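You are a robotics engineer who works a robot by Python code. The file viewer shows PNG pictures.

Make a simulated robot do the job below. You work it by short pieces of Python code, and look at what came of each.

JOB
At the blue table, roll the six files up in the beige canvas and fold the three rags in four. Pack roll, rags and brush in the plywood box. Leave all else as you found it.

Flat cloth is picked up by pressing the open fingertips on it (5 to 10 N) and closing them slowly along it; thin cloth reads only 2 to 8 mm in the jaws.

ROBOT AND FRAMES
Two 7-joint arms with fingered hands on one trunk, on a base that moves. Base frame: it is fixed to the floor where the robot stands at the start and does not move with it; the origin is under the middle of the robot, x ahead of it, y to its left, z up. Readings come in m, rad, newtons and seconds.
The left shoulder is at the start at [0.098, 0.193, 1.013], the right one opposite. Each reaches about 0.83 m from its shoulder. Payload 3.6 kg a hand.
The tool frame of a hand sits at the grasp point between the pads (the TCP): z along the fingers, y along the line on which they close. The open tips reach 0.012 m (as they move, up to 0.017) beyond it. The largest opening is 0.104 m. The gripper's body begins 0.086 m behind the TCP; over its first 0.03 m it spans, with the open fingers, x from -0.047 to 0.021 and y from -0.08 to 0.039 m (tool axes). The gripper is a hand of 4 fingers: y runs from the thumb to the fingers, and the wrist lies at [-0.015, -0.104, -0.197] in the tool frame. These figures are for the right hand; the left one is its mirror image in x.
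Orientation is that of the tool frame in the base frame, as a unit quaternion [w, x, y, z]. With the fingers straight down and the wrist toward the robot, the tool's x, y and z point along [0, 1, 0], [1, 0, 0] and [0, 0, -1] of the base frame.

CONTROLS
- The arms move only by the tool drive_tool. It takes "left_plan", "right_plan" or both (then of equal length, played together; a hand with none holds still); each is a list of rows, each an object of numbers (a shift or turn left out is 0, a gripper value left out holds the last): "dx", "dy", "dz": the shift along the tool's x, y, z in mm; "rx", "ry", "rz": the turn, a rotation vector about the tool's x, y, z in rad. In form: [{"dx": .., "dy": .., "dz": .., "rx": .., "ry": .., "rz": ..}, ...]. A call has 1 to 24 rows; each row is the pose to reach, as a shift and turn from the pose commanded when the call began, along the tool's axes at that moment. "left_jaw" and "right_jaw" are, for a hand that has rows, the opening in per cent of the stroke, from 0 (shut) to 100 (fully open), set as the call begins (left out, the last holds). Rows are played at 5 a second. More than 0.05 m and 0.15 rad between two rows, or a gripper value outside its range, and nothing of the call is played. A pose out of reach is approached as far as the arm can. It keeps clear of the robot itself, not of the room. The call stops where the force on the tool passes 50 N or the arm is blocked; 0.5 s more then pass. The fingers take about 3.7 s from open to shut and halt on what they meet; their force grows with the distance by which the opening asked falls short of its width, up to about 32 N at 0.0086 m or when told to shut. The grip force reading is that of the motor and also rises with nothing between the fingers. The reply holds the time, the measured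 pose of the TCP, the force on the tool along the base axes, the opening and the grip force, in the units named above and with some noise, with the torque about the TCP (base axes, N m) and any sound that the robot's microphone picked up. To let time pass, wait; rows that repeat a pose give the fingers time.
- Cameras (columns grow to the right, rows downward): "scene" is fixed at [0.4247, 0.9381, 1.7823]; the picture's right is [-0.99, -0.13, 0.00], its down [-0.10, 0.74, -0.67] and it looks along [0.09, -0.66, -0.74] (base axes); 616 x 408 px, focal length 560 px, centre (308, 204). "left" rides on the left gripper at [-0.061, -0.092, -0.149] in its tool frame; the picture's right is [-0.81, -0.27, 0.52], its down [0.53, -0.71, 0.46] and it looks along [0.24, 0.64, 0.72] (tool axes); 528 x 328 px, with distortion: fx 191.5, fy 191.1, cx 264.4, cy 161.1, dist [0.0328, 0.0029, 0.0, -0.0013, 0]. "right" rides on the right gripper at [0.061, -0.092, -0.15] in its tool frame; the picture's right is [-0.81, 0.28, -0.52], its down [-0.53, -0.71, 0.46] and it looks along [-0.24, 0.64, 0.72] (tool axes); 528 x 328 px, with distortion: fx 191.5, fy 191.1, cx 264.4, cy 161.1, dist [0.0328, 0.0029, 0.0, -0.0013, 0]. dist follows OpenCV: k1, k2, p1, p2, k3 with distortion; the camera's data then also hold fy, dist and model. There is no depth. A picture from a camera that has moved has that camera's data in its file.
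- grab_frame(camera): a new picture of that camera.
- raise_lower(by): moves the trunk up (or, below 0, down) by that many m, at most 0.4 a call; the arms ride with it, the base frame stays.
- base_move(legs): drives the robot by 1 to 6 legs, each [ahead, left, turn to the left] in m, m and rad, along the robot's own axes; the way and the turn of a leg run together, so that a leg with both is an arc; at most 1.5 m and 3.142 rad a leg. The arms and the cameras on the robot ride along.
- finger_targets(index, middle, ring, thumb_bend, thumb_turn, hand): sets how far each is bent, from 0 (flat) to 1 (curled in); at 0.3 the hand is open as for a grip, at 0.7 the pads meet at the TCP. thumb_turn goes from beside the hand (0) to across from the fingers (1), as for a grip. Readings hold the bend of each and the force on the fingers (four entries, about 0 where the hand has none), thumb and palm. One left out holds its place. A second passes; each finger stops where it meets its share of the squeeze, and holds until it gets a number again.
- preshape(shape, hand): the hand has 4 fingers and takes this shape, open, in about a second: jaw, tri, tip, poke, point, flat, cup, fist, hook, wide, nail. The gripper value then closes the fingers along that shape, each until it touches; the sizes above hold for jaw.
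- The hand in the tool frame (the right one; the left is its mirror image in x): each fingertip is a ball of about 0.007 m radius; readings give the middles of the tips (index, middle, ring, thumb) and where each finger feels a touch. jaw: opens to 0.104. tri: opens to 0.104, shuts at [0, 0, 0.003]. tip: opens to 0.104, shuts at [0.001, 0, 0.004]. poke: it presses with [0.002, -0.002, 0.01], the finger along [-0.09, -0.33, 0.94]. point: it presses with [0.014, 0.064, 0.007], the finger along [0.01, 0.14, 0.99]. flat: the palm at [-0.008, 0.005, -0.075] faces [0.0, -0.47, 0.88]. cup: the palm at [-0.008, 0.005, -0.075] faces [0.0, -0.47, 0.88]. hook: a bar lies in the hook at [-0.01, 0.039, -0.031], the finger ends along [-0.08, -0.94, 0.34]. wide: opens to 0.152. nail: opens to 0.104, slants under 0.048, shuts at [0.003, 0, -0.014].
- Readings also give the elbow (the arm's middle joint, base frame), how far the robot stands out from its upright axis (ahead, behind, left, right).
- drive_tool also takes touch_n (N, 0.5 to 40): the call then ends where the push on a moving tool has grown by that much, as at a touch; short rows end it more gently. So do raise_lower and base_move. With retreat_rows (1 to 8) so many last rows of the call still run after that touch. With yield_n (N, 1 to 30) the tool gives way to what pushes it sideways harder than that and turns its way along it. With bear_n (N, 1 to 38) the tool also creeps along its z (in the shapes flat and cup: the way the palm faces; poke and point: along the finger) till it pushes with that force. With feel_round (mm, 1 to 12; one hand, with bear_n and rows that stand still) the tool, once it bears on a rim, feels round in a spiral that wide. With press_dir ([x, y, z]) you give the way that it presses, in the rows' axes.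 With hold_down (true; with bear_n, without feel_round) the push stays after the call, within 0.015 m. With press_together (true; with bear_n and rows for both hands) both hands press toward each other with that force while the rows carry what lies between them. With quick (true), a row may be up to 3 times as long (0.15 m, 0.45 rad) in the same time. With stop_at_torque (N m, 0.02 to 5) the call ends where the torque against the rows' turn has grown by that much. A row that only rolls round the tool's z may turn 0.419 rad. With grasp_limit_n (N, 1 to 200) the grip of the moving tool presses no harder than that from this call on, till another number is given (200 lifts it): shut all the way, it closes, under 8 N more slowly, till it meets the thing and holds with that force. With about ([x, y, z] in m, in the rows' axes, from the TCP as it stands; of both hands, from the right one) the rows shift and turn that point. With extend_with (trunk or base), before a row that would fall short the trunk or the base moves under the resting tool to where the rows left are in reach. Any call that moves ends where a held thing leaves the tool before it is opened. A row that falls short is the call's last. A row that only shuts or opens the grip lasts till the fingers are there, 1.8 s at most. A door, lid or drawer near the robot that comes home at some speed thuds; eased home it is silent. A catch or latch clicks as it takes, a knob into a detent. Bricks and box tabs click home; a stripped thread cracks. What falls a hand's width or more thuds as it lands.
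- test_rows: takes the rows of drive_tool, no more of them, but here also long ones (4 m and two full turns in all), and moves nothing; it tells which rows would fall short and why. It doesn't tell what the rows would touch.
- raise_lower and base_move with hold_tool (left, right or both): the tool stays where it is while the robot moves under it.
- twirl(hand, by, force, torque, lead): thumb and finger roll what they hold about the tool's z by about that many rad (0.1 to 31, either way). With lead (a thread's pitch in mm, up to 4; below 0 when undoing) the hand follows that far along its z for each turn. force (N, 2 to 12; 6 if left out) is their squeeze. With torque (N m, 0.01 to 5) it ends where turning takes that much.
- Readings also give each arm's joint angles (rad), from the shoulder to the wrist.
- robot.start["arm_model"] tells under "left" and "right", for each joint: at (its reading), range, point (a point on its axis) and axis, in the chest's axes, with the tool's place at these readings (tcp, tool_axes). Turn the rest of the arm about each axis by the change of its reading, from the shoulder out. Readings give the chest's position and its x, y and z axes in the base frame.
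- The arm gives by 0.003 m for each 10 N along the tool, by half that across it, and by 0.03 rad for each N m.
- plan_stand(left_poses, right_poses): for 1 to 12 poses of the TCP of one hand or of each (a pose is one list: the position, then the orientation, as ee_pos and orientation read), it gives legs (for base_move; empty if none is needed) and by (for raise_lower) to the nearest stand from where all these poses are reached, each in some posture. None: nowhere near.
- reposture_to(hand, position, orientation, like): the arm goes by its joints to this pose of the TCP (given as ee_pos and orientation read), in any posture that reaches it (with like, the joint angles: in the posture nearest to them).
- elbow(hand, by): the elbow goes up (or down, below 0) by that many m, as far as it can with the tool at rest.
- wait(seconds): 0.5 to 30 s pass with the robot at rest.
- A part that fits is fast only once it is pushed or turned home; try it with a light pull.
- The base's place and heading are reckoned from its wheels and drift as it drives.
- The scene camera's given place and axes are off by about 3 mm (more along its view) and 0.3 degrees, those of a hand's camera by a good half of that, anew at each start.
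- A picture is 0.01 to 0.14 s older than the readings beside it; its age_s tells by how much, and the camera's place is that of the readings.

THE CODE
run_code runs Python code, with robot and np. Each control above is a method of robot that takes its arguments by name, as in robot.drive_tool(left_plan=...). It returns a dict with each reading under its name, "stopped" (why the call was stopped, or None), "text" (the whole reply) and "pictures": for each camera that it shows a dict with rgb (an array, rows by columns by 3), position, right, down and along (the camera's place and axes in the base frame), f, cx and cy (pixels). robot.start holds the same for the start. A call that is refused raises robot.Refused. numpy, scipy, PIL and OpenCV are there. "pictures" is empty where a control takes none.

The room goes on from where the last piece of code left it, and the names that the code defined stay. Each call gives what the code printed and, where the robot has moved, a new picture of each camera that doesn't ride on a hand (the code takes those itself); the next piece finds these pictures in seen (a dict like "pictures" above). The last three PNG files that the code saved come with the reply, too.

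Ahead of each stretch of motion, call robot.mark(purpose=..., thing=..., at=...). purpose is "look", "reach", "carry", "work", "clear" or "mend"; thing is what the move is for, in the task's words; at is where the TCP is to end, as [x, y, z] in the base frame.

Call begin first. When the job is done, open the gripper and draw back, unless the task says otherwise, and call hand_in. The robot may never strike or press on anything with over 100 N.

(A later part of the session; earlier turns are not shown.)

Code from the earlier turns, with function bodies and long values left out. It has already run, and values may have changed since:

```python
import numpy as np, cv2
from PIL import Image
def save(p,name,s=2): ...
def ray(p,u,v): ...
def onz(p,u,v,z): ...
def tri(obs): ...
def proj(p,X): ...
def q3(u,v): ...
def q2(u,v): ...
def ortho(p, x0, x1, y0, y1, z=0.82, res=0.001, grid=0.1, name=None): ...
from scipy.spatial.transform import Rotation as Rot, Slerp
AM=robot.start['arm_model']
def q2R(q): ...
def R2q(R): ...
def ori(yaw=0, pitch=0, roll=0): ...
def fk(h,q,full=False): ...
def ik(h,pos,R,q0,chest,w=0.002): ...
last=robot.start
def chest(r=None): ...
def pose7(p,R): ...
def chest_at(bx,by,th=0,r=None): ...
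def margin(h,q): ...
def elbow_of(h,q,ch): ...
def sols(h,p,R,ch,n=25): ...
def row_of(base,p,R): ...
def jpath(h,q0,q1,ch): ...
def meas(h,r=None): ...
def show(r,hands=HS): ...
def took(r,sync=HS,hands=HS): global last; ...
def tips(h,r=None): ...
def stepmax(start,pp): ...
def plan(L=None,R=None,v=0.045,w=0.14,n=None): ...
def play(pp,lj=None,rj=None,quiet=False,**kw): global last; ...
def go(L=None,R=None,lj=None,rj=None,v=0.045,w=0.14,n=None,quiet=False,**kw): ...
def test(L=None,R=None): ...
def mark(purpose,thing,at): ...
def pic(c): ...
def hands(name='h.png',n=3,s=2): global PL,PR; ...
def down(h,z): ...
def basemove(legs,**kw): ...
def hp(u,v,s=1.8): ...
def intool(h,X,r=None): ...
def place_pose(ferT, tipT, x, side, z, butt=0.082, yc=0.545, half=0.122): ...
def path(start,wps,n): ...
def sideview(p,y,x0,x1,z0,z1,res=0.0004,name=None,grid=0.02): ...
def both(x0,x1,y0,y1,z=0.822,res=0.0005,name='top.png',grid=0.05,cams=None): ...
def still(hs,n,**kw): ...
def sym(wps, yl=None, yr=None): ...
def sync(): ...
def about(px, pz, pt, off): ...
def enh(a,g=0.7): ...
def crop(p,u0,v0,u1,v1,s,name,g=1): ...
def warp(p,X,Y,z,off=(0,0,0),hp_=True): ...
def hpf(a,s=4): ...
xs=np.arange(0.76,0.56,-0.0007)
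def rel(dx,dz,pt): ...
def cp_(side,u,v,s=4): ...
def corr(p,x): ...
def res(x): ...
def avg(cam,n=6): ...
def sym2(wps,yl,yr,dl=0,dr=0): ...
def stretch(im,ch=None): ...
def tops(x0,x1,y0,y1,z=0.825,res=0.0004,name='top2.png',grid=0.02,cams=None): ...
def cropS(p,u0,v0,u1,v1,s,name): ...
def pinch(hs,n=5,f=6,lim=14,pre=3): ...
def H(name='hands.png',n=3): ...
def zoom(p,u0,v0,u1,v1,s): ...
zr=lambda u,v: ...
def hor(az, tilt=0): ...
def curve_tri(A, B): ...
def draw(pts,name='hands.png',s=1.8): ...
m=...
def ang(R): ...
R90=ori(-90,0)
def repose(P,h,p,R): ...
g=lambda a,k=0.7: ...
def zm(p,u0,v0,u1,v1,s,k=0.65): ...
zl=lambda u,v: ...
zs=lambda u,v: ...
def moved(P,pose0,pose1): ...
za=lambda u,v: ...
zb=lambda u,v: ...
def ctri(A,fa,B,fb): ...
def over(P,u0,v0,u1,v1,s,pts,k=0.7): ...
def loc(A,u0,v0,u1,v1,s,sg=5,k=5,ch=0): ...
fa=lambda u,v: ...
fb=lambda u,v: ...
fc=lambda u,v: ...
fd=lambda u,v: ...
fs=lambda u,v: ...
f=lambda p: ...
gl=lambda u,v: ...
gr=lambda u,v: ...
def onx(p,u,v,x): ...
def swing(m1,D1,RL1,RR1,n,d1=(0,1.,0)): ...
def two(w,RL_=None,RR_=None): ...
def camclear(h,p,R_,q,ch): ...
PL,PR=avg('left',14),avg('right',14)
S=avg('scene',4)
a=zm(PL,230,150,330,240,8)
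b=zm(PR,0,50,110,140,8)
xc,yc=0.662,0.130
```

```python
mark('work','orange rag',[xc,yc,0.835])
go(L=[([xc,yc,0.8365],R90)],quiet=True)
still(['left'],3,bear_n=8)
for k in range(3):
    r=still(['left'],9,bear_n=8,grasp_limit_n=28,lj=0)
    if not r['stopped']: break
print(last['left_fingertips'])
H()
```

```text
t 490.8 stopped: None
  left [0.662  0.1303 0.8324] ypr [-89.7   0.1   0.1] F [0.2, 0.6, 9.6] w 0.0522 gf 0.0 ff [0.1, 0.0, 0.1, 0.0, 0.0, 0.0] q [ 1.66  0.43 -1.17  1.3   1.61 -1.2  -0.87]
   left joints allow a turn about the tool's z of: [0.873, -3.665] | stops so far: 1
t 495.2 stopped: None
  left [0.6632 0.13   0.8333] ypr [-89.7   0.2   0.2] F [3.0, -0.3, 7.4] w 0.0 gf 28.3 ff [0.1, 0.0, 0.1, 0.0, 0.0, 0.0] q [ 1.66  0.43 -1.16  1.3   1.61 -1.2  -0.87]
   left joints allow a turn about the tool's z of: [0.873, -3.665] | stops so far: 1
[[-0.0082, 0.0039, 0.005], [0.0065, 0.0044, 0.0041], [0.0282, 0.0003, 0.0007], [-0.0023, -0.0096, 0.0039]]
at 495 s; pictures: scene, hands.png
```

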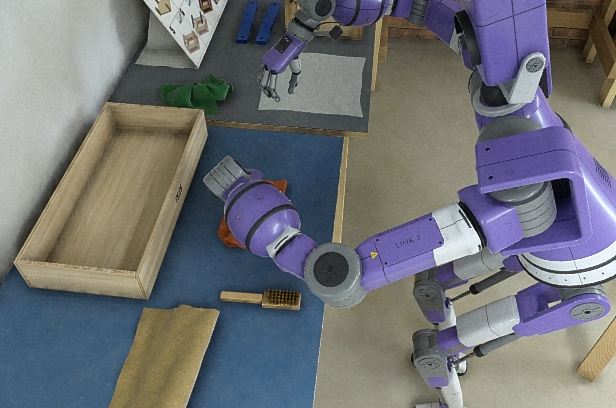

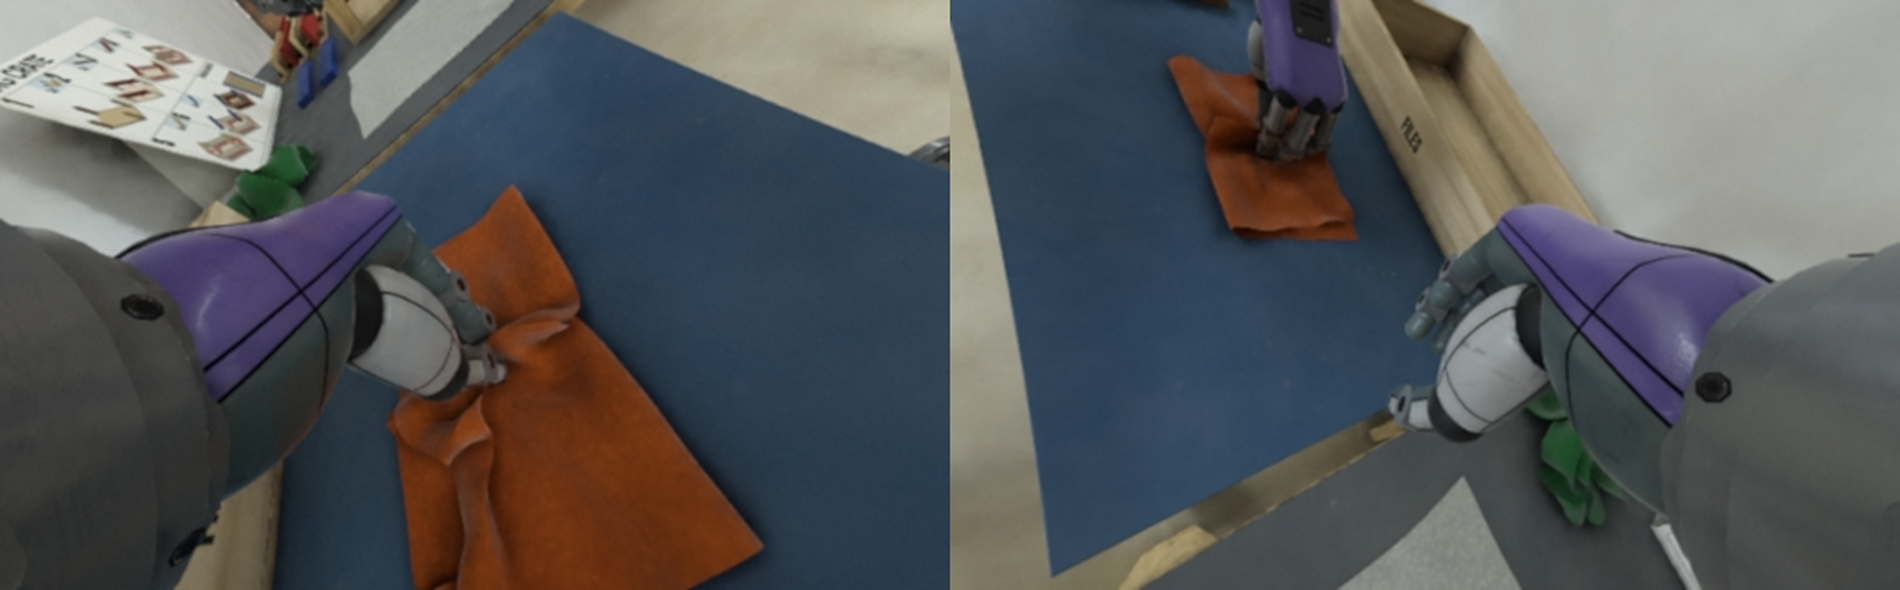

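```python
mark('work','orange rag',[0.655,0.09,0.968])
go(L=[([xc,yc,0.86],R90),([xc,yc-0.002,0.92],R90),([0.659,yc-0.012,0.955],R90),([0.655,0.09,0.968],R90)],v=0.02)
sync()
H()
```

```text
t 497.6 stopped: None
  left [0.654  0.0903 0.9642] ypr [-90.2   0.   -0.5] F [0.5, 0.0, 0.1] w 0.0 gf 28.3 ff [0.1, 0.0, 0.0, 0.1, 0.0, 0.1] q [ 1.88  0.35 -1.11  1.35  1.67 -1.37 -0.65]
   left joints allow a turn about the tool's z of: [1.047, -3.316] | stops so far: 1
at 498 s; pictures: scene, hands.png
```

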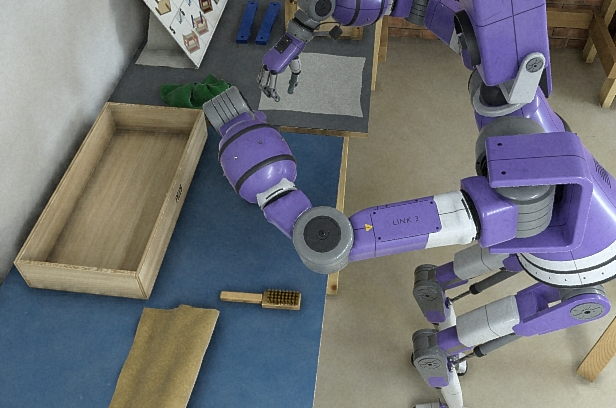

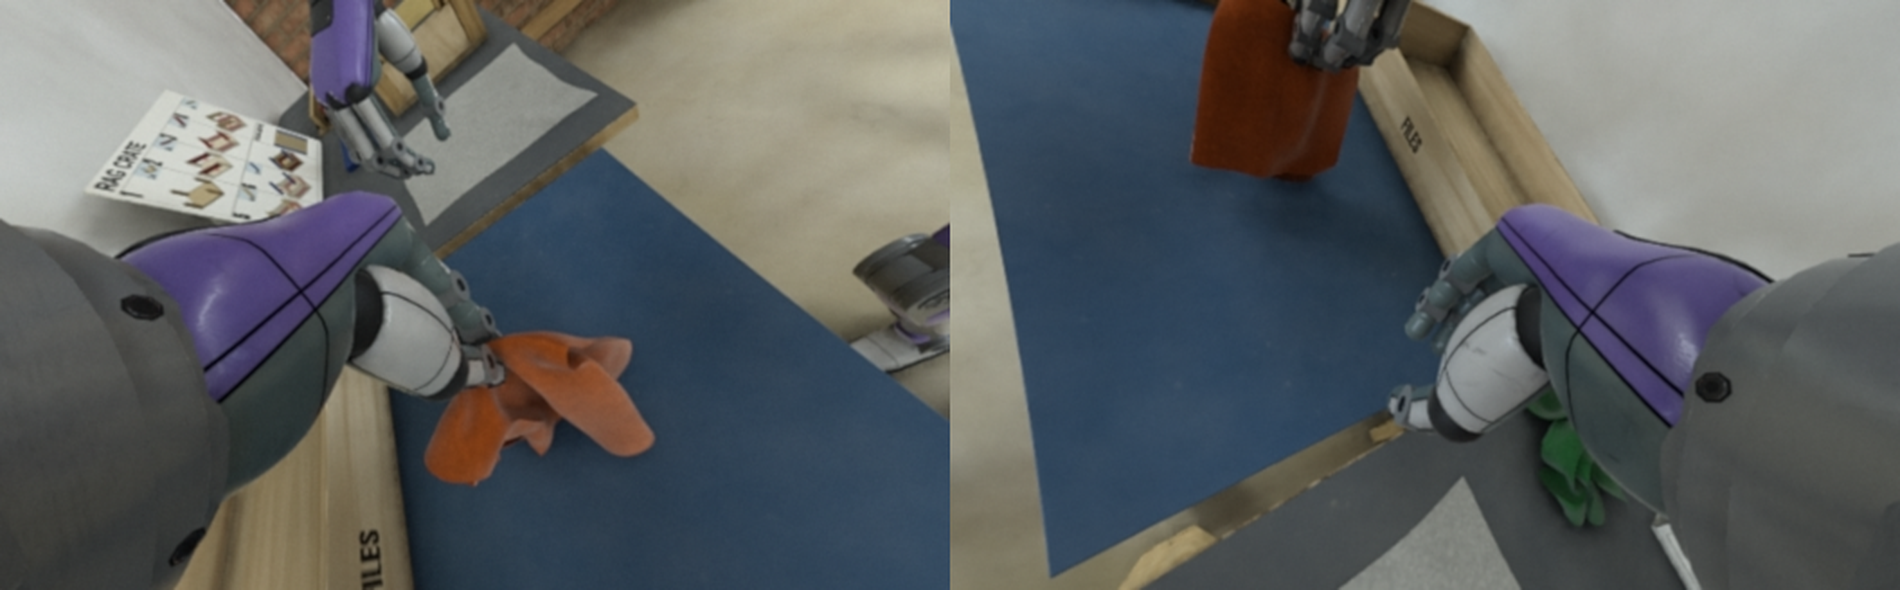

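```python
a=zm(PL,220,160,380,290,6); b=zm(PR,110,0,250,130,6)
Image.fromarray(np.hstack([a,b]).astype(np.uint8)).save('z.png')
print(PL['position'],PR['position'])
for uv in [(1193,162),(1337,165),(1300,180)]:
    p=hp(*uv); o,d=ray(*p); print(uv,[np.round(o+d*(y-o[1])/d[1],3) for y in (0.06,0.09,0.12)])
for uv in [(652,440),(632,342),(476,484),(428,465),(541,455),(575,350)]:
    p=hp(*uv); print(uv,[np.round(onz(*p,z),3) for z in (0.84,0.9,0.95)])
```

```text
[0.5955 0.1838 1.1123] [ 0.528  -0.1557  1.1048]
(1193, 162) [array([0.581, 0.06 , 0.875]), array([0.588, 0.09 , 0.843]), array([0.596, 0.12 , 0.811])]
(1337, 165) [array([0.691, 0.06 , 0.883]), array([0.714, 0.09 , 0.852]), array([0.736, 0.12 , 0.821])]
(1300, 180) [array([0.662, 0.06 , 0.861]), array([0.681, 0.09 , 0.828]), array([0.7  , 0.12 , 0.794])]
(652, 440) [array([0.609, 0.138, 0.84 ]), array([0.606, 0.148, 0.9  ]), array([0.603, 0.156, 0.95 ])]
(632, 342) [array([0.582, 0.074, 0.84 ]), array([0.585, 0.098, 0.9  ]), array([0.588, 0.118, 0.95 ])]
(476, 484) [array([0.744, 0.114, 0.84 ]), array([0.711, 0.13 , 0.9  ]), array([0.684, 0.142, 0.95 ])]
(428, 465) [array([0.785, 0.083, 0.84 ]), array([0.743, 0.105, 0.9  ]), array([0.709, 0.124, 0.95 ])]
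(541, 455) [array([0.684, 0.116, 0.84 ]), array([0.665, 0.131, 0.9  ]), array([0.648, 0.144, 0.95 ])]
(575, 350) [array([0.623, 0.057, 0.84 ]), array([0.617, 0.085, 0.9  ]), array([0.612, 0.108, 0.95 ])]
at 498 s; pictures: z.png
```

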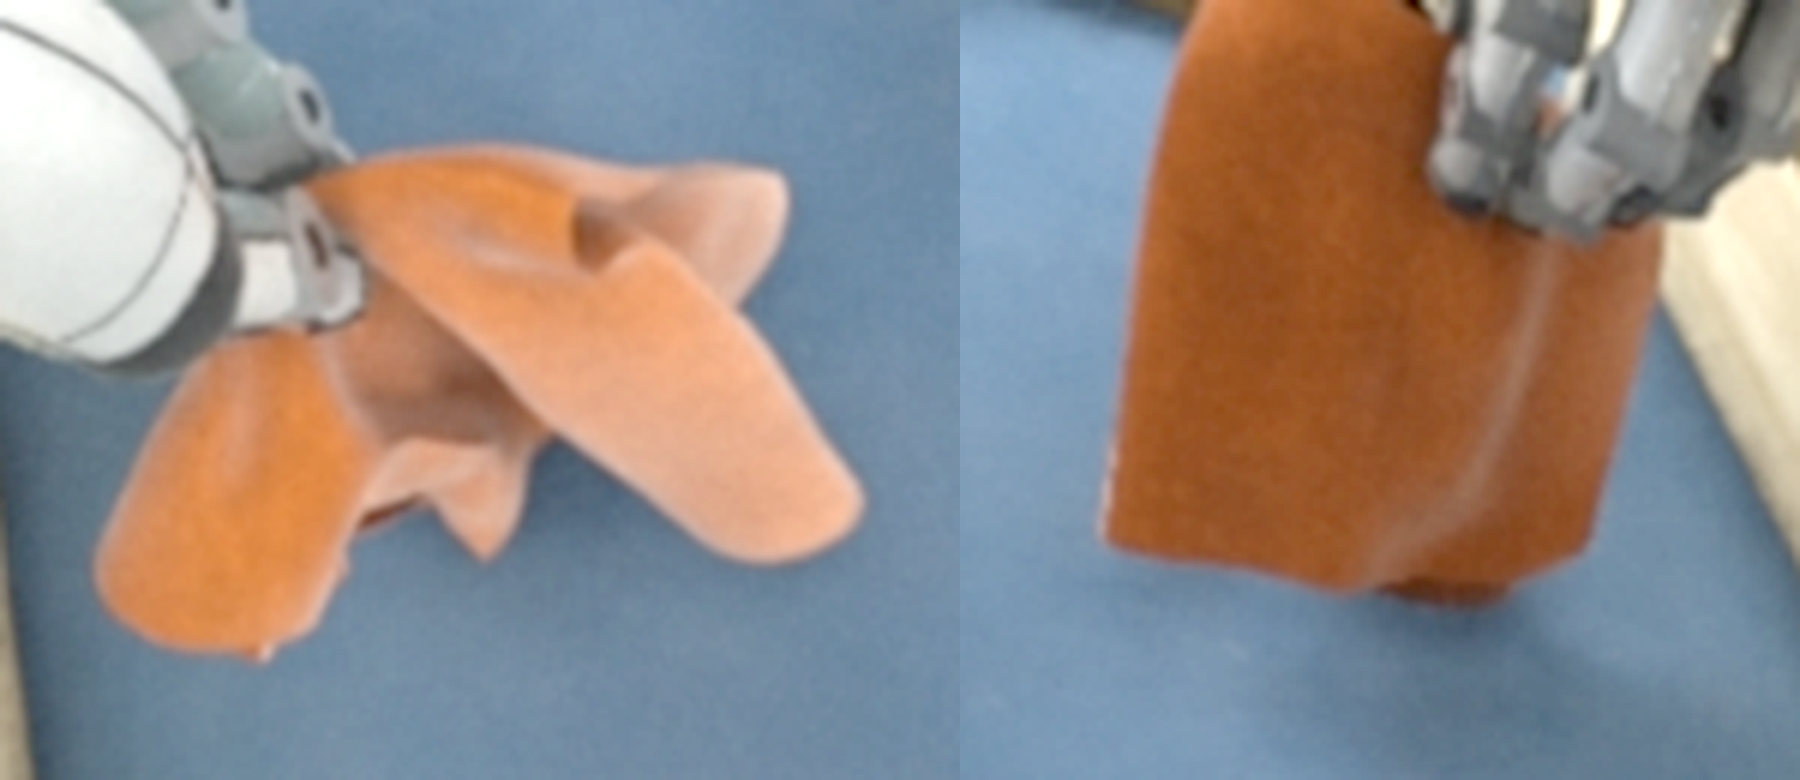

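```python
y0=0.045; xl=0.652
mark('work','orange rag',[xl,y0+0.17,0.838])
go(L=[([xl,y0+0.005,0.966],R90),([xl,y0-0.005,0.958],R90),([xl,y0+0.005,0.947],R90),([xl,y0+0.05,0.92],R90),([xl,y0+0.10,0.888],R90),([xl,y0+0.15,0.848],R90),([xl,y0+0.168,0.838],R90)],v=0.02)
H()
```

```text
t 501.6 stopped: None
  left [0.6523 0.2134 0.8386] ypr [-90.2   0.1   0. ] F [0.9, -0.2, 0.5] w 0.0 gf 27.4 ff [0.0, 0.1, 0.1, 0.1, 0.1, 0.0] q [ 1.63  0.63 -1.12  1.4   1.69 -1.26 -0.98]
   left joints allow a turn about the tool's z of: [2.094, -3.665] | stops so far: 1
at 502 s; pictures: scene, hands.png
```

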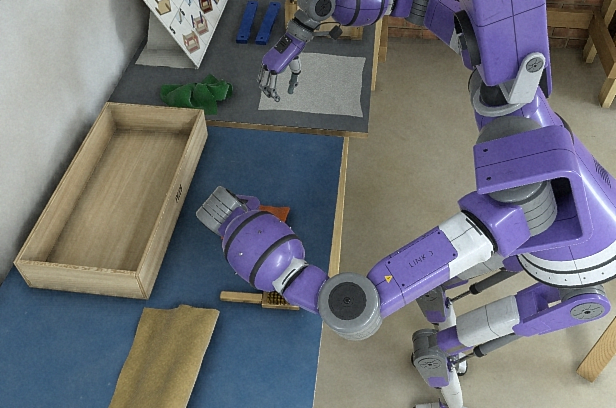

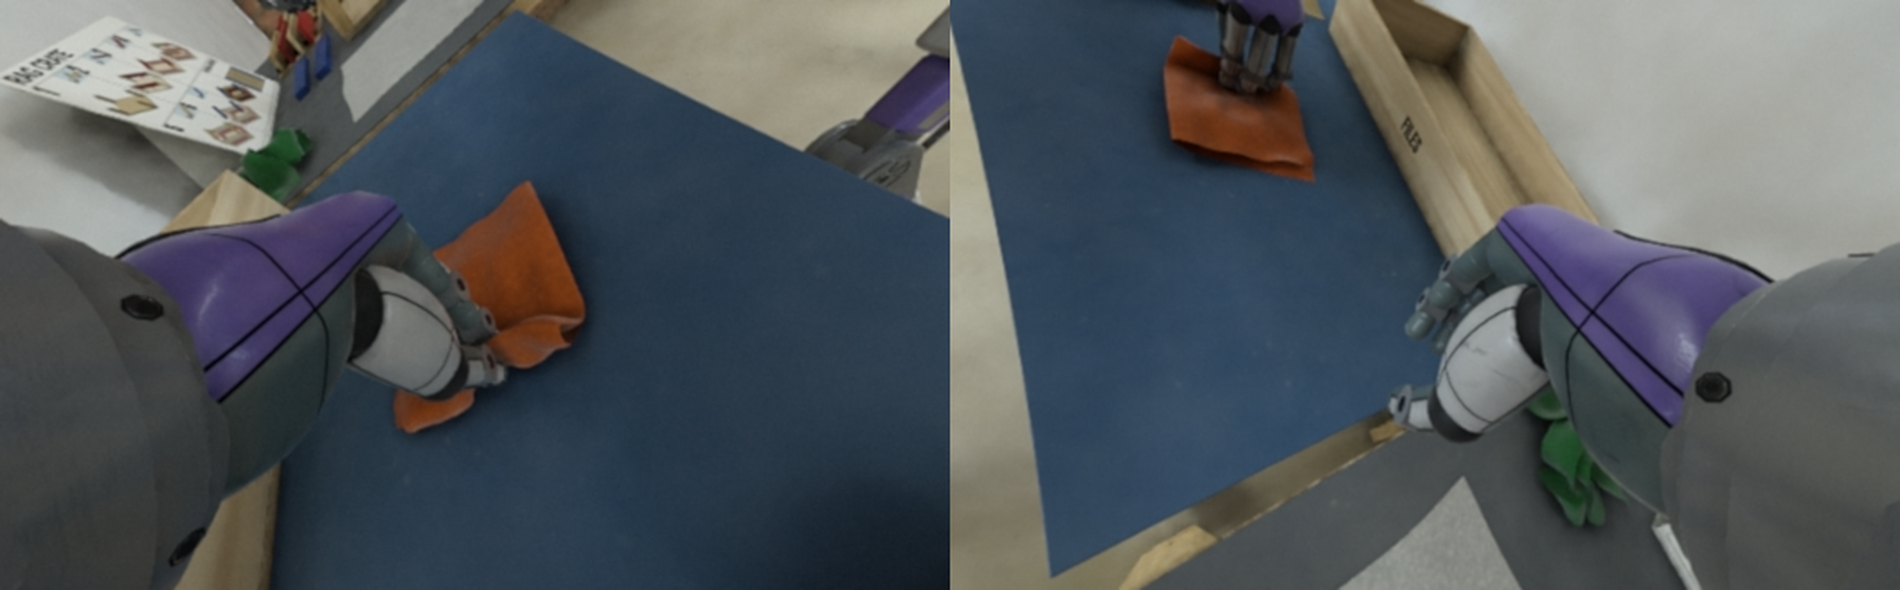

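```python
yf=y0+0.168
mark('clear','orange rag',[xl,yf+0.04,0.92])
go(L=[([xl,yf+0.018,0.839],R90)],n=6,lj=40,quiet=True)
go(L=[([xl,yf+0.021,0.86],R90),([xl-0.01,yf+0.04,0.92],ori(-75,0))],v=0.03)
H()
tops(0.54,0.78,0.03,0.33,z=0.826,res=0.0004)
```

```text
t 504.5 stopped: None
  left [0.642  0.2532 0.9202] ypr [-75.1  -0.1   0.4] F [0.3, -0.1, -0.1] w 0.0411 gf 0.1 ff [0.1, 0.0, 0.0, 0.1, 0.0, 0.0] q [ 1.71  0.83 -1.06  1.65  1.67 -1.26 -0.6 ]
   left joints allow a turn about the tool's z of: [2.443, -3.665] | stops so far: 1
at 505 s; pictures: scene, hands.png, top2.png
```

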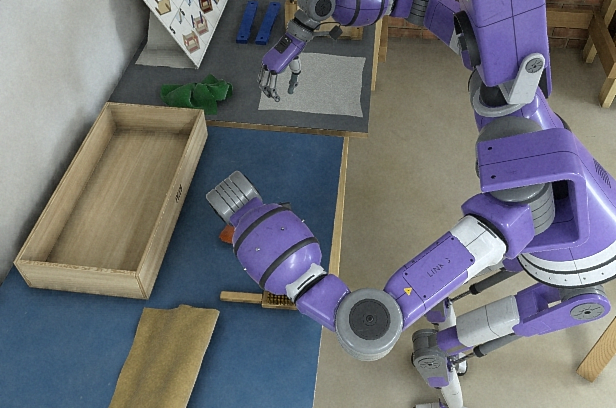

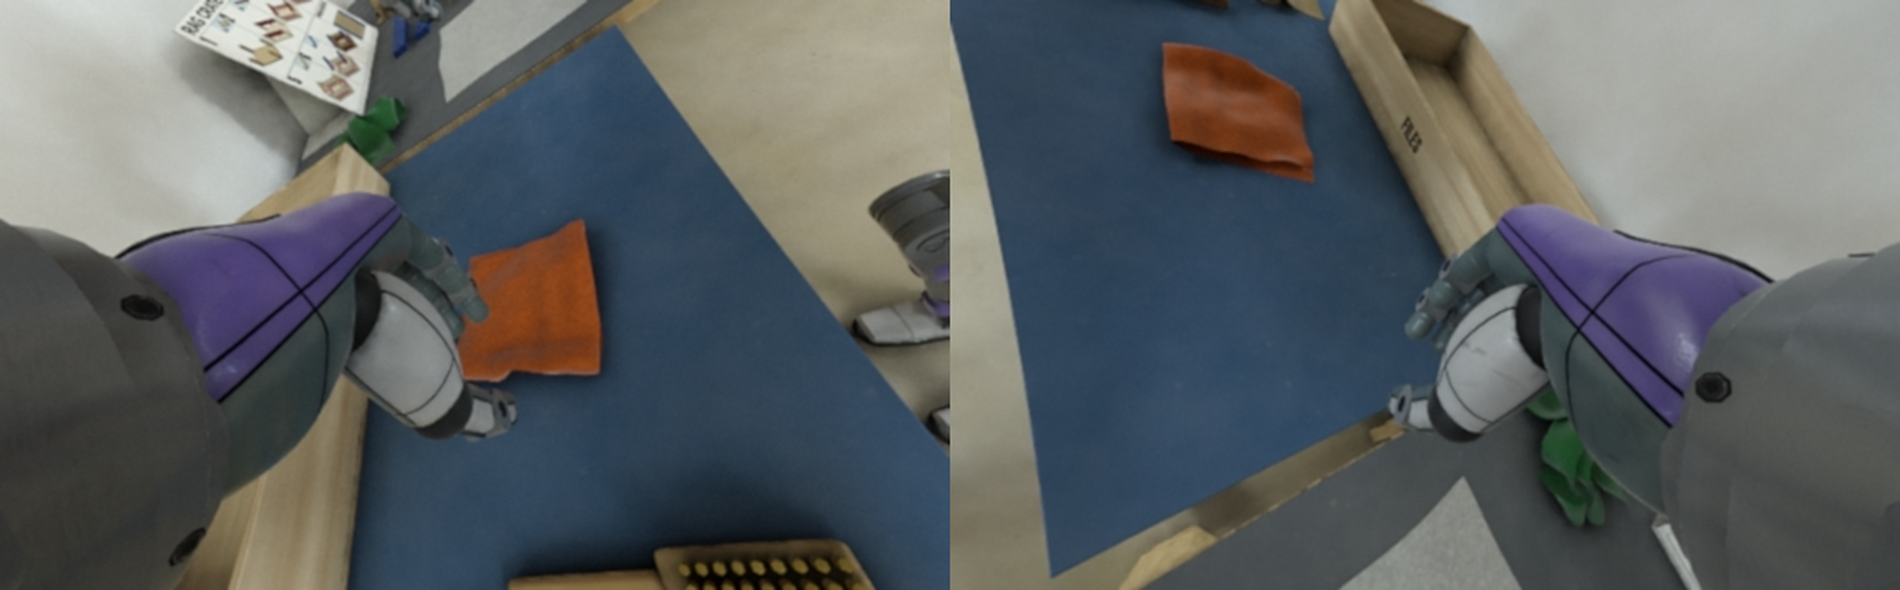

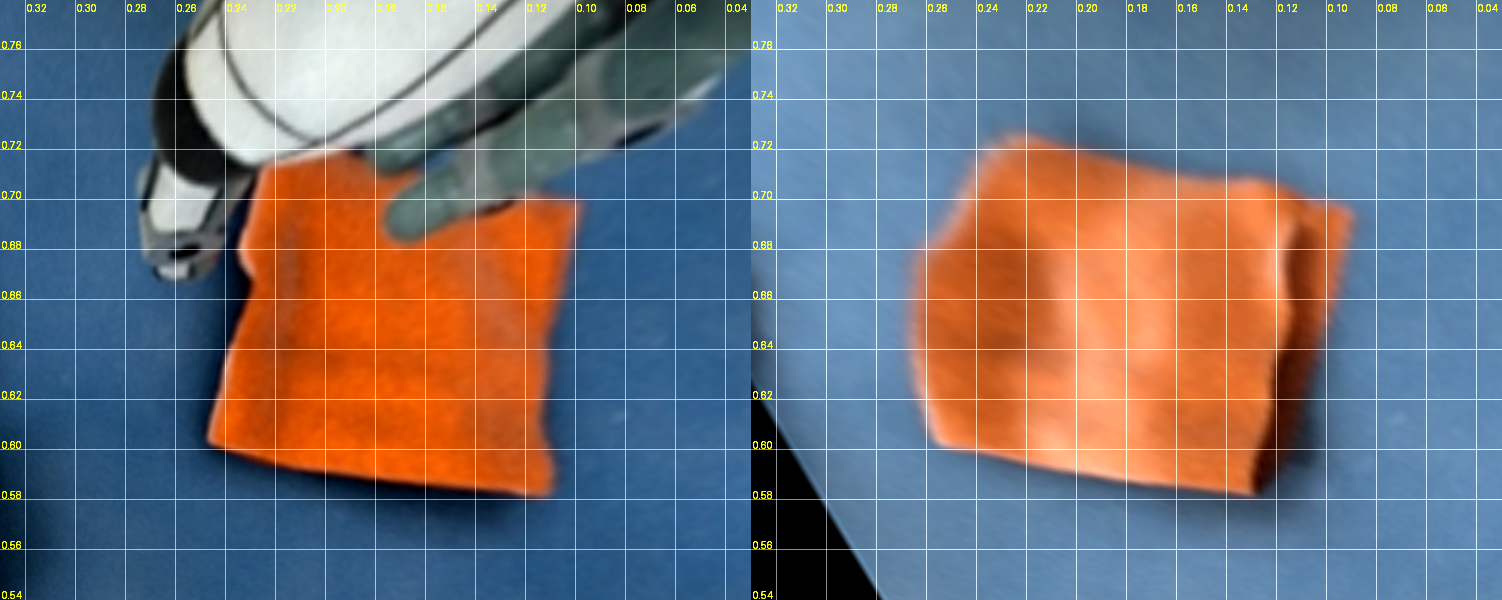

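```python
qL0=np.array([1.6,0.7,-1.2,1.6,0.8,-1.3,0.9]); qR0=np.array([1.754, 0.646, -1.236, 1.775, 0.761, -1.414, 1.056])
print(AM['left']['range'])
ch=chest_at(0.238,0.2)
print('roll')
for x,z,pt in [(0.9,1.0,0),(0.9,0.93,0),(0.95,0.88,0),(1.0,0.85,0),(1.0,0.85,10),(1.015,0.85,10),(1.015,0.85,15),(1.015,0.85,20),(1.015,0.95,15),(1.015,0.95,20)]:
    q,e=ik('right',(x,0.2-0.087,z),ori(0,pt),qR0,ch); print(x,z,pt,round(e,4),np.round(q,2))
print('rags')
qL90=np.array([1.63,0.63,-1.12,1.4,1.69,-1.26,-0.98])
for roll in (0,10,-10,15,20,25):
  for dy in (0.05,0.2,0.35):
    out=[]
    for z in (0.845,1.04):
        q,e=ik('left',(0.90,0.2+dy,z),ori(-90,0,roll),qL90,ch); out+= [round(e,4),np.round(q,2)]
    print(roll,dy,ori(-90,0,roll)[:,2].round(2),*out)
```

```text
[[-1.15192, 2.96706], [-0.40143, 2.56563], [-2.56563, 2.56563], [0.03491, 2.51327], [-2.86234, 2.86234], [-2.00713, 2.00713], [-3.00197, 3.00197]]
roll
0.9 1.0 0 0.0 [ 1.98  0.44 -1.17  1.4   0.9  -1.47  0.85]
0.9 0.93 0 0.0 [ 1.87  0.46 -1.22  1.42  0.82 -1.36  0.9 ]
0.95 0.88 0 0.0 [ 1.84  0.33 -1.24  1.07  0.8  -1.17  0.77]
1.0 0.85 0 0.0003 [ 1.88  0.06 -1.19  0.45  0.87 -0.93  0.47]
1.0 0.85 10 0.0001 [ 1.8   0.24 -1.29  0.86  0.66 -0.88  0.8 ]
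1.015 0.85 10 0.0001 [ 1.82  0.17 -1.28  0.69  0.71 -0.82  0.71]
1.015 0.85 15 0.0001 [ 1.79  0.23 -1.31  0.83  0.57 -0.79  0.87]
1.015 0.85 20 0.0 [ 1.75  0.28 -1.33  0.93  0.42 -0.76  1.01]
1.015 0.95 15 0.0001 [ 1.93  0.28 -1.25  0.95  0.68 -0.98  0.79]
1.015 0.95 20 0.0 [ 1.9   0.33 -1.27  1.06  0.56 -0.94  0.9 ]
rags
0 0.05 [ 0.  0. -1.] 0.0076 [ 1.91  0.02 -1.07  0.2   1.69 -1.37 -1.51] 0.0089 [ 2.22  0.02 -0.99  0.2   1.65 -1.63 -1.32]
0 0.2 [ 0.  0. -1.] 0.0133 [ 1.91  0.26 -1.07  0.2   1.74 -1.49 -1.71] 0.0148 [ 2.22  0.25 -0.94  0.2   1.59 -1.76 -1.52]
0 0.35 [ 0.  0. -1.] 0.0421 [ 1.89  0.47 -0.85  0.2   1.52 -1.55 -1.91] 0.0445 [ 2.22  0.47 -0.79  0.2   1.39 -1.81 -1.73]
10 0.05 [ 0.17  0.   -0.98] 0.0001 [ 1.79  0.25 -1.12  0.75  1.66 -1.2  -1.31] 0.0001 [ 2.12  0.24 -1.08  0.72  1.71 -1.47 -1.14]
10 0.2 [ 0.17  0.   -0.98] 0.0001 [ 1.8   0.45 -1.05  0.62  1.74 -1.36 -1.6 ] 0.0001 [ 2.14  0.43 -1.04  0.59  1.75 -1.63 -1.42]
10 0.35 [ 0.17  0.   -0.98] 0.0213 [ 1.88  0.5  -0.93  0.2   1.66 -1.49 -2.01] 0.0228 [ 2.22  0.49 -0.8   0.2   1.44 -1.76 -1.82]
-10 0.05 [-0.17 -0.   -0.98] 0.0305 [ 1.9   0.02 -1.02  0.2   1.65 -1.43 -1.42] 0.0312 [ 2.2   0.01 -0.86  0.2   1.55 -1.69 -1.23]
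-10 0.2 [-0.17 -0.   -0.98] 0.036 [ 1.91  0.25 -1.06  0.2   1.7  -1.55 -1.61] 0.0374 [ 2.21  0.25 -0.85  0.2   1.51 -1.82 -1.43]
-10 0.35 [-0.17 -0.   -0.98] 0.0638 [ 1.9   0.46 -0.86  0.19  1.48 -1.6  -1.81] 0.0665 [ 2.21  0.45 -0.73  0.19  1.32 -1.87 -1.65]
15 0.05 [ 0.26  0.   -0.97] 0.0 [ 1.75  0.33 -1.13  0.92  1.61 -1.12 -1.26] 0.0 [ 2.08  0.31 -1.08  0.91  1.68 -1.4  -1.09]
15 0.2 [ 0.26  0.   -0.97] 0.0001 [ 1.73  0.54 -1.03  0.83  1.73 -1.27 -1.56] 0.0001 [ 2.08  0.53 -1.02  0.81  1.75 -1.55 -1.36]
15 0.35 [ 0.26  0.   -0.97] 0.0114 [ 1.87  0.51 -0.97  0.2   1.74 -1.46 -2.07] 0.0121 [ 2.22  0.51 -0.91  0.2   1.58 -1.72 -1.87]
20 0.05 [ 0.34  0.   -0.94] 0.0 [ 1.72  0.39 -1.13  1.06  1.55 -1.03 -1.23] 0.0 [ 2.05  0.38 -1.07  1.06  1.63 -1.32 -1.06]
20 0.2 [ 0.34  0.   -0.94] 0.0 [ 1.68  0.61 -1.02  0.97  1.71 -1.17 -1.54] 0.0 [ 2.03  0.6  -1.    0.98  1.73 -1.47 -1.33]
20 0.35 [ 0.34  0.   -0.94] 0.0019 [ 1.86  0.54 -0.98  0.23  1.8  -1.43 -2.12] 0.0017 [ 2.22  0.54 -1.04  0.24  1.74 -1.68 -1.91]
25 0.05 [ 0.42  0.   -0.91] 0.0 [ 1.68  0.44 -1.13  1.17  1.48 -0.95 -1.2 ] 0.0 [ 2.01  0.43 -1.07  1.18  1.58 -1.25 -1.03]
25 0.2 [ 0.42  0.   -0.91] 0.0 [ 1.63  0.66 -1.    1.1   1.69 -1.08 -1.54] 0.0 [ 1.98  0.66 -0.97  1.11  1.71 -1.38 -1.32]
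25 0.35 [ 0.42  0.   -0.91] 0.0001 [ 1.72  0.68 -0.92  0.58  1.82 -1.33 -2.02] 0.0001 [ 2.09  0.71 -0.96  0.61  1.77 -1.59 -1.78]
at 505 s; pictures: none, as the robot has not moved
```

```python
mark('reach','roll',[0.715,0.632,0.91])
bx,by,bt=last['robot x, y, heading']
def leg_to(x,y,t=0.0):
    bx,by,bt=last['robot x, y, heading'];d=Rot.from_euler('z',-bt).apply([x-bx,y-by,0]);return [float(d[0]),float(d[1]),float(t-bt)]
basemove([leg_to(0.15,0.545)])
go(L=[([0.70,0.655,0.925],ori(-35,0)),([0.715,0.635,0.915],ori(0,0))],R=[([0.695,0.38,0.945],ori(20,0)),([0.715,0.455,0.915],ori(0,0))],lj=95,rj=95)
print(last['robot x, y, heading'])
H()
tops(0.64,0.88,0.36,0.73,z=0.835,res=0.0004)
```

```text
t 509.0 stopped: None
  left [0.6815 0.6829 0.9198] ypr [-75.2  -0.1   0.2] F [0.9, 0.5, 0.3] w 0.0411 gf 0.1 ff [0.1, 0.0, 0.0, 0.0, 0.1, 0.0] q [ 1.71  0.83 -1.06  1.64  1.67 -1.26 -0.61]
  right [0.6747 0.2903 0.9549] ypr [42.1 -0.3  0. ] F [0.3, 0.1, -0.4] w 0.027 gf 0.1 ff [0.1, 0.0, 0.1, 0.0, 0.1, 0.0] q [ 1.74  1.18 -1.05  1.81  1.58 -1.14 -0.16]
   stops so far: 1
t 512.0 stopped: None
  left [0.7144 0.6347 0.9153] ypr [ 0.  -0.  -0.2] F [0.8, 0.3, 0.0] w 0.0973 gf 0.1 ff [0.0, 0.1, 0.0, 0.0, 0.0, 0.1] q [ 1.74  0.61 -1.18  1.88  0.75 -1.54  1.11]
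  right [0.7147 0.4553 0.9152] ypr [ 0.2 -0.  -0.2] F [0.1, 0.2, -0.2] w 0.0943 gf 0.0 ff [0.0, 0.0, 0.1, 0.0, 0.1, 0.0] q [ 1.78  0.64 -1.23  1.88  0.78 -1.51  1.12]
   left joints allow a turn about the tool's z of: [2.618, -2.443] | right joints allow a turn about the tool's z of: [2.443, -2.618] | stops so far: 1
[0.14, 0.548, 0.002]
at 512 s; pictures: scene, hands.png, top2.png
```

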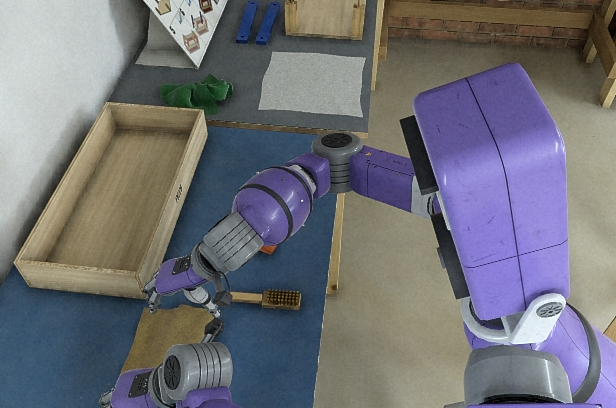

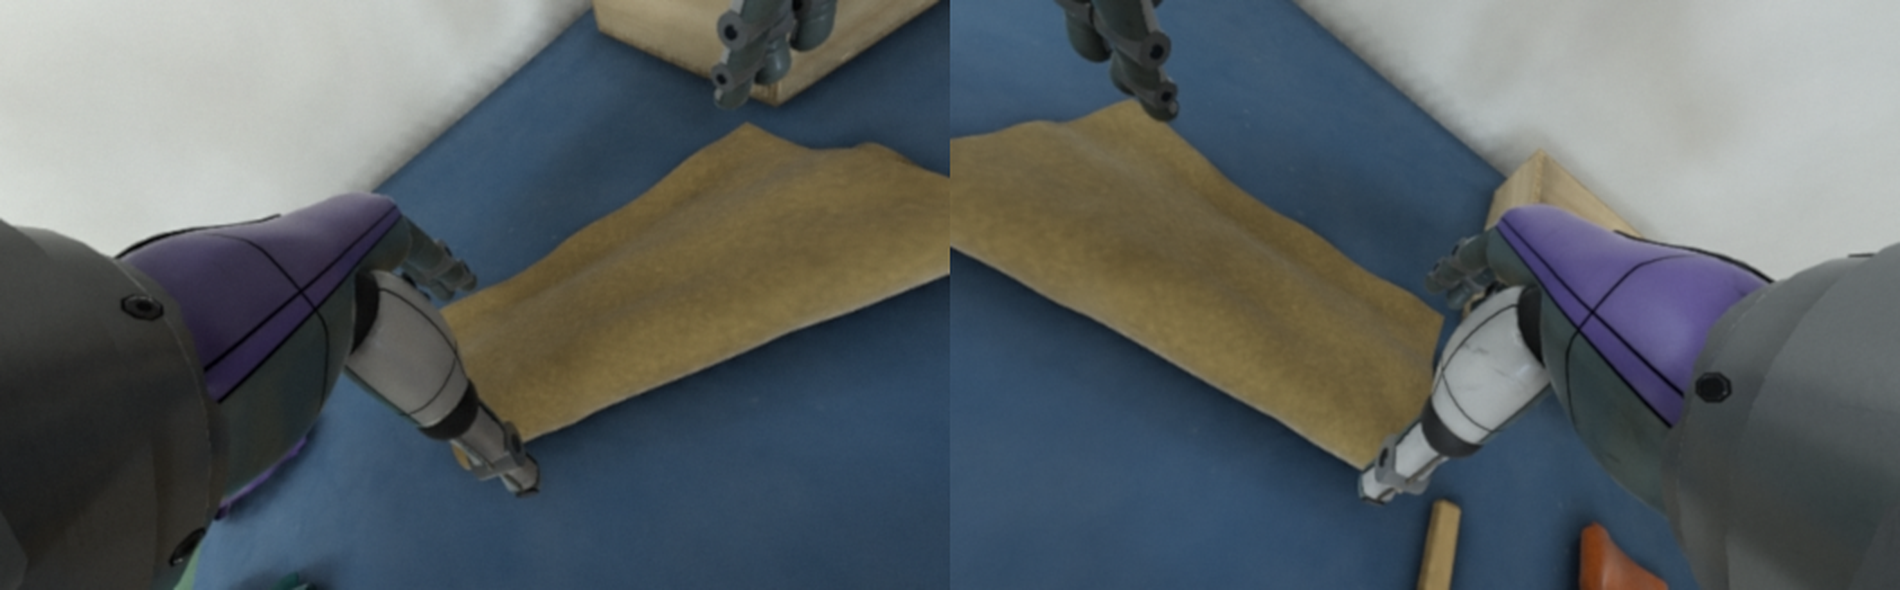

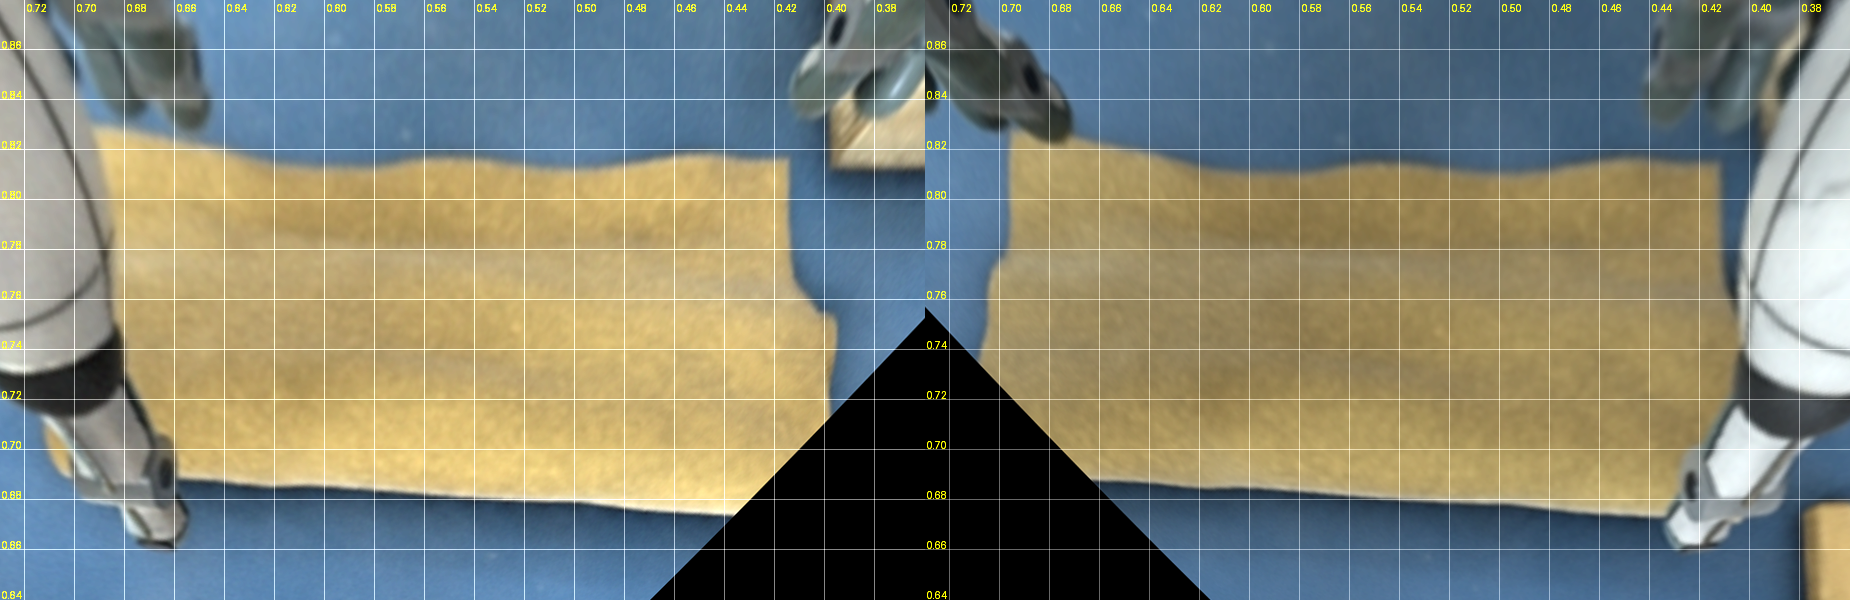

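```python
PL=avg('left',12);PR=avg('right',12)
from scipy.ndimage import gaussian_filter as gf_
def sweep(A,B,x0,x1,y0,y1,zs,res=0.001,sig=(3,10),hp_=3):
    C=[]
    for z in zs:
        a,b=[np.array(ortho(p,x0,x1,y0,y1,z=z,res=res,grid=0)).astype(float).mean(2) for p in (A,B)]
        a=a-gf_(a,hp_);b=b-gf_(b,hp_)
        C.append(gf_(a*b,sig)/np.sqrt(gf_(a*a,sig)*gf_(b*b,sig)+1e-6))
    C=np.array(C);return zs[C.argmax(0)],C.max(0)
zs=np.arange(0.815,0.875,0.001)
Z,Cc=sweep(PL,PR,0.66,0.85,0.40,0.71,zs)
import matplotlib; matplotlib.use('Agg'); import matplotlib.pyplot as plt
fig,ax=plt.subplots(2,1,figsize=(12,12))
m=ax[0].imshow(np.where(Cc>0.4,Z,np.nan),extent=[0.71,0.40,0.66,0.85],cmap='turbo',vmin=0.818,vmax=0.862);plt.colorbar(m)
xs=np.arange(0.85,0.66,-0.001)[:Z.shape[0]]
for y in (0.45,0.48,0.55,0.61,0.64):
    j=int((0.71-y)/0.001);ax[1].plot(xs,np.where(Cc[:,j]>0.4,Z[:,j],np.nan),'.',label=str(y))
ax[1].legend();ax[1].set_aspect('equal');ax[1].grid()
plt.tight_layout();plt.savefig('z.png',dpi=100);plt.close()
S=avg('scene',4)
Image.fromarray(zm(S,100,250,320,408,8)).save('scene.png')
```

```text
Traceback (most recent call last):
  File "code187", line 12, in <module>
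    import matplotlib; matplotlib.use('Agg'); import matplotlib.pyplot as plt
    ^^^^^^^^^^^^^^^^^
ModuleNotFoundError: No module named 'matplotlib'
at 512 s; pictures: none, as the robot has not moved
```

```python
xs=np.arange(0.85,0.66,-0.001)[:Z.shape[0]]
Y=(0.43,0.45,0.48,0.51,0.55,0.58,0.61,0.64,0.66)
print('x    ',Y)
for i in range(10,185,5):
    print('%.3f'%xs[i],' '.join(('%5.0f'%((Z[i,int((0.71-y)/0.001)]-0.8205)*1000) if Cc[i,int((0.71-y)/0.001)]>0.4 else '    .') for y in Y))
zz=cv2.applyColorMap(((Z-0.818)/0.045*255).clip(0,255).astype(np.uint8),cv2.COLORMAP_TURBO)[:,:,::-1].copy();zz[Cc<0.4]=0
Image.fromarray(zz).resize((zz.shape[1]*4,zz.shape[0]*4),Image.NEAREST).save('z.png')
S=avg('scene',4)
Image.fromarray(zm(S,100,250,320,408,8)).save('scene.png')
```

```text
x     (0.43, 0.45, 0.48, 0.51, 0.55, 0.58, 0.61, 0.64, 0.66)
0.840    -4    -4    -6    -1    -4    -3     .     .    33
0.835     1     2    -3    -2     1    -1     .     .    35
0.830     6     8     4     5     6     3     .     .    37
0.825    12    14    10     9    11     .    12    11    38
0.820    17    19    18    15    16    -3    17    13    40
0.815    21    25     0    20    22     1    23    18    17
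0.810    26    30     2    26     0     2    28    25    23
0.805    30    35     5    31    33     .    33    31    28
0.800     2    41    43    36    -6    -6    37    35    34
0.795     4    45    -1    41     1    -2    40    39     .
0.790     5    50     3    46     5    -1    43    44     .
0.785     5    54     6    50    54     2    48    49     .
0.780     6    54     8    50    21     8    25     .     .
0.775     6     .    10    54    27    15    32     .     .
0.770    10     .    13    32    32    28    37     .     .
0.765    13     .    39    39    42    31    14     .     .
0.760     .    16    45    46    48    39     .     .    51
0.755     .    19    16    16    53    45     .     .    53
0.750     .    22    20    18    17    53     .    54    54
0.745     .    24    21    19    18     .    24     .     .
0.740     .    25    22    17    18     .     .    22     .
0.735     .    25    22    17    20    -6     .    22     .
0.730     .    25    23    20     .     .     .    25     .
0.725     .    25    26    23     .    27    29    27     .
0.720     .    26    27    26    29    29    30    28     .
0.715     .    28    27    28    29    30    31    28     .
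0.710     .    29    29    29    29    31    30    27     .
0.705     .    29    30    29    28    31    27     .     .
0.700     .     .    31    30    28    28    -6    -6     .
0.695     .     .    30    29    24    24     9     7     .
0.690     .    31    29    26    19    22    23    13    -6
0.685     .     2    15    25    25    27    33    13    10
0.680    10    13    25    33    32    30    32    35    35
0.675    10    18    27    40    34    30    27    46     .
0.670    13    21    29    36    35    35    46     .     .
at 512 s; pictures: z.png, scene.png
```

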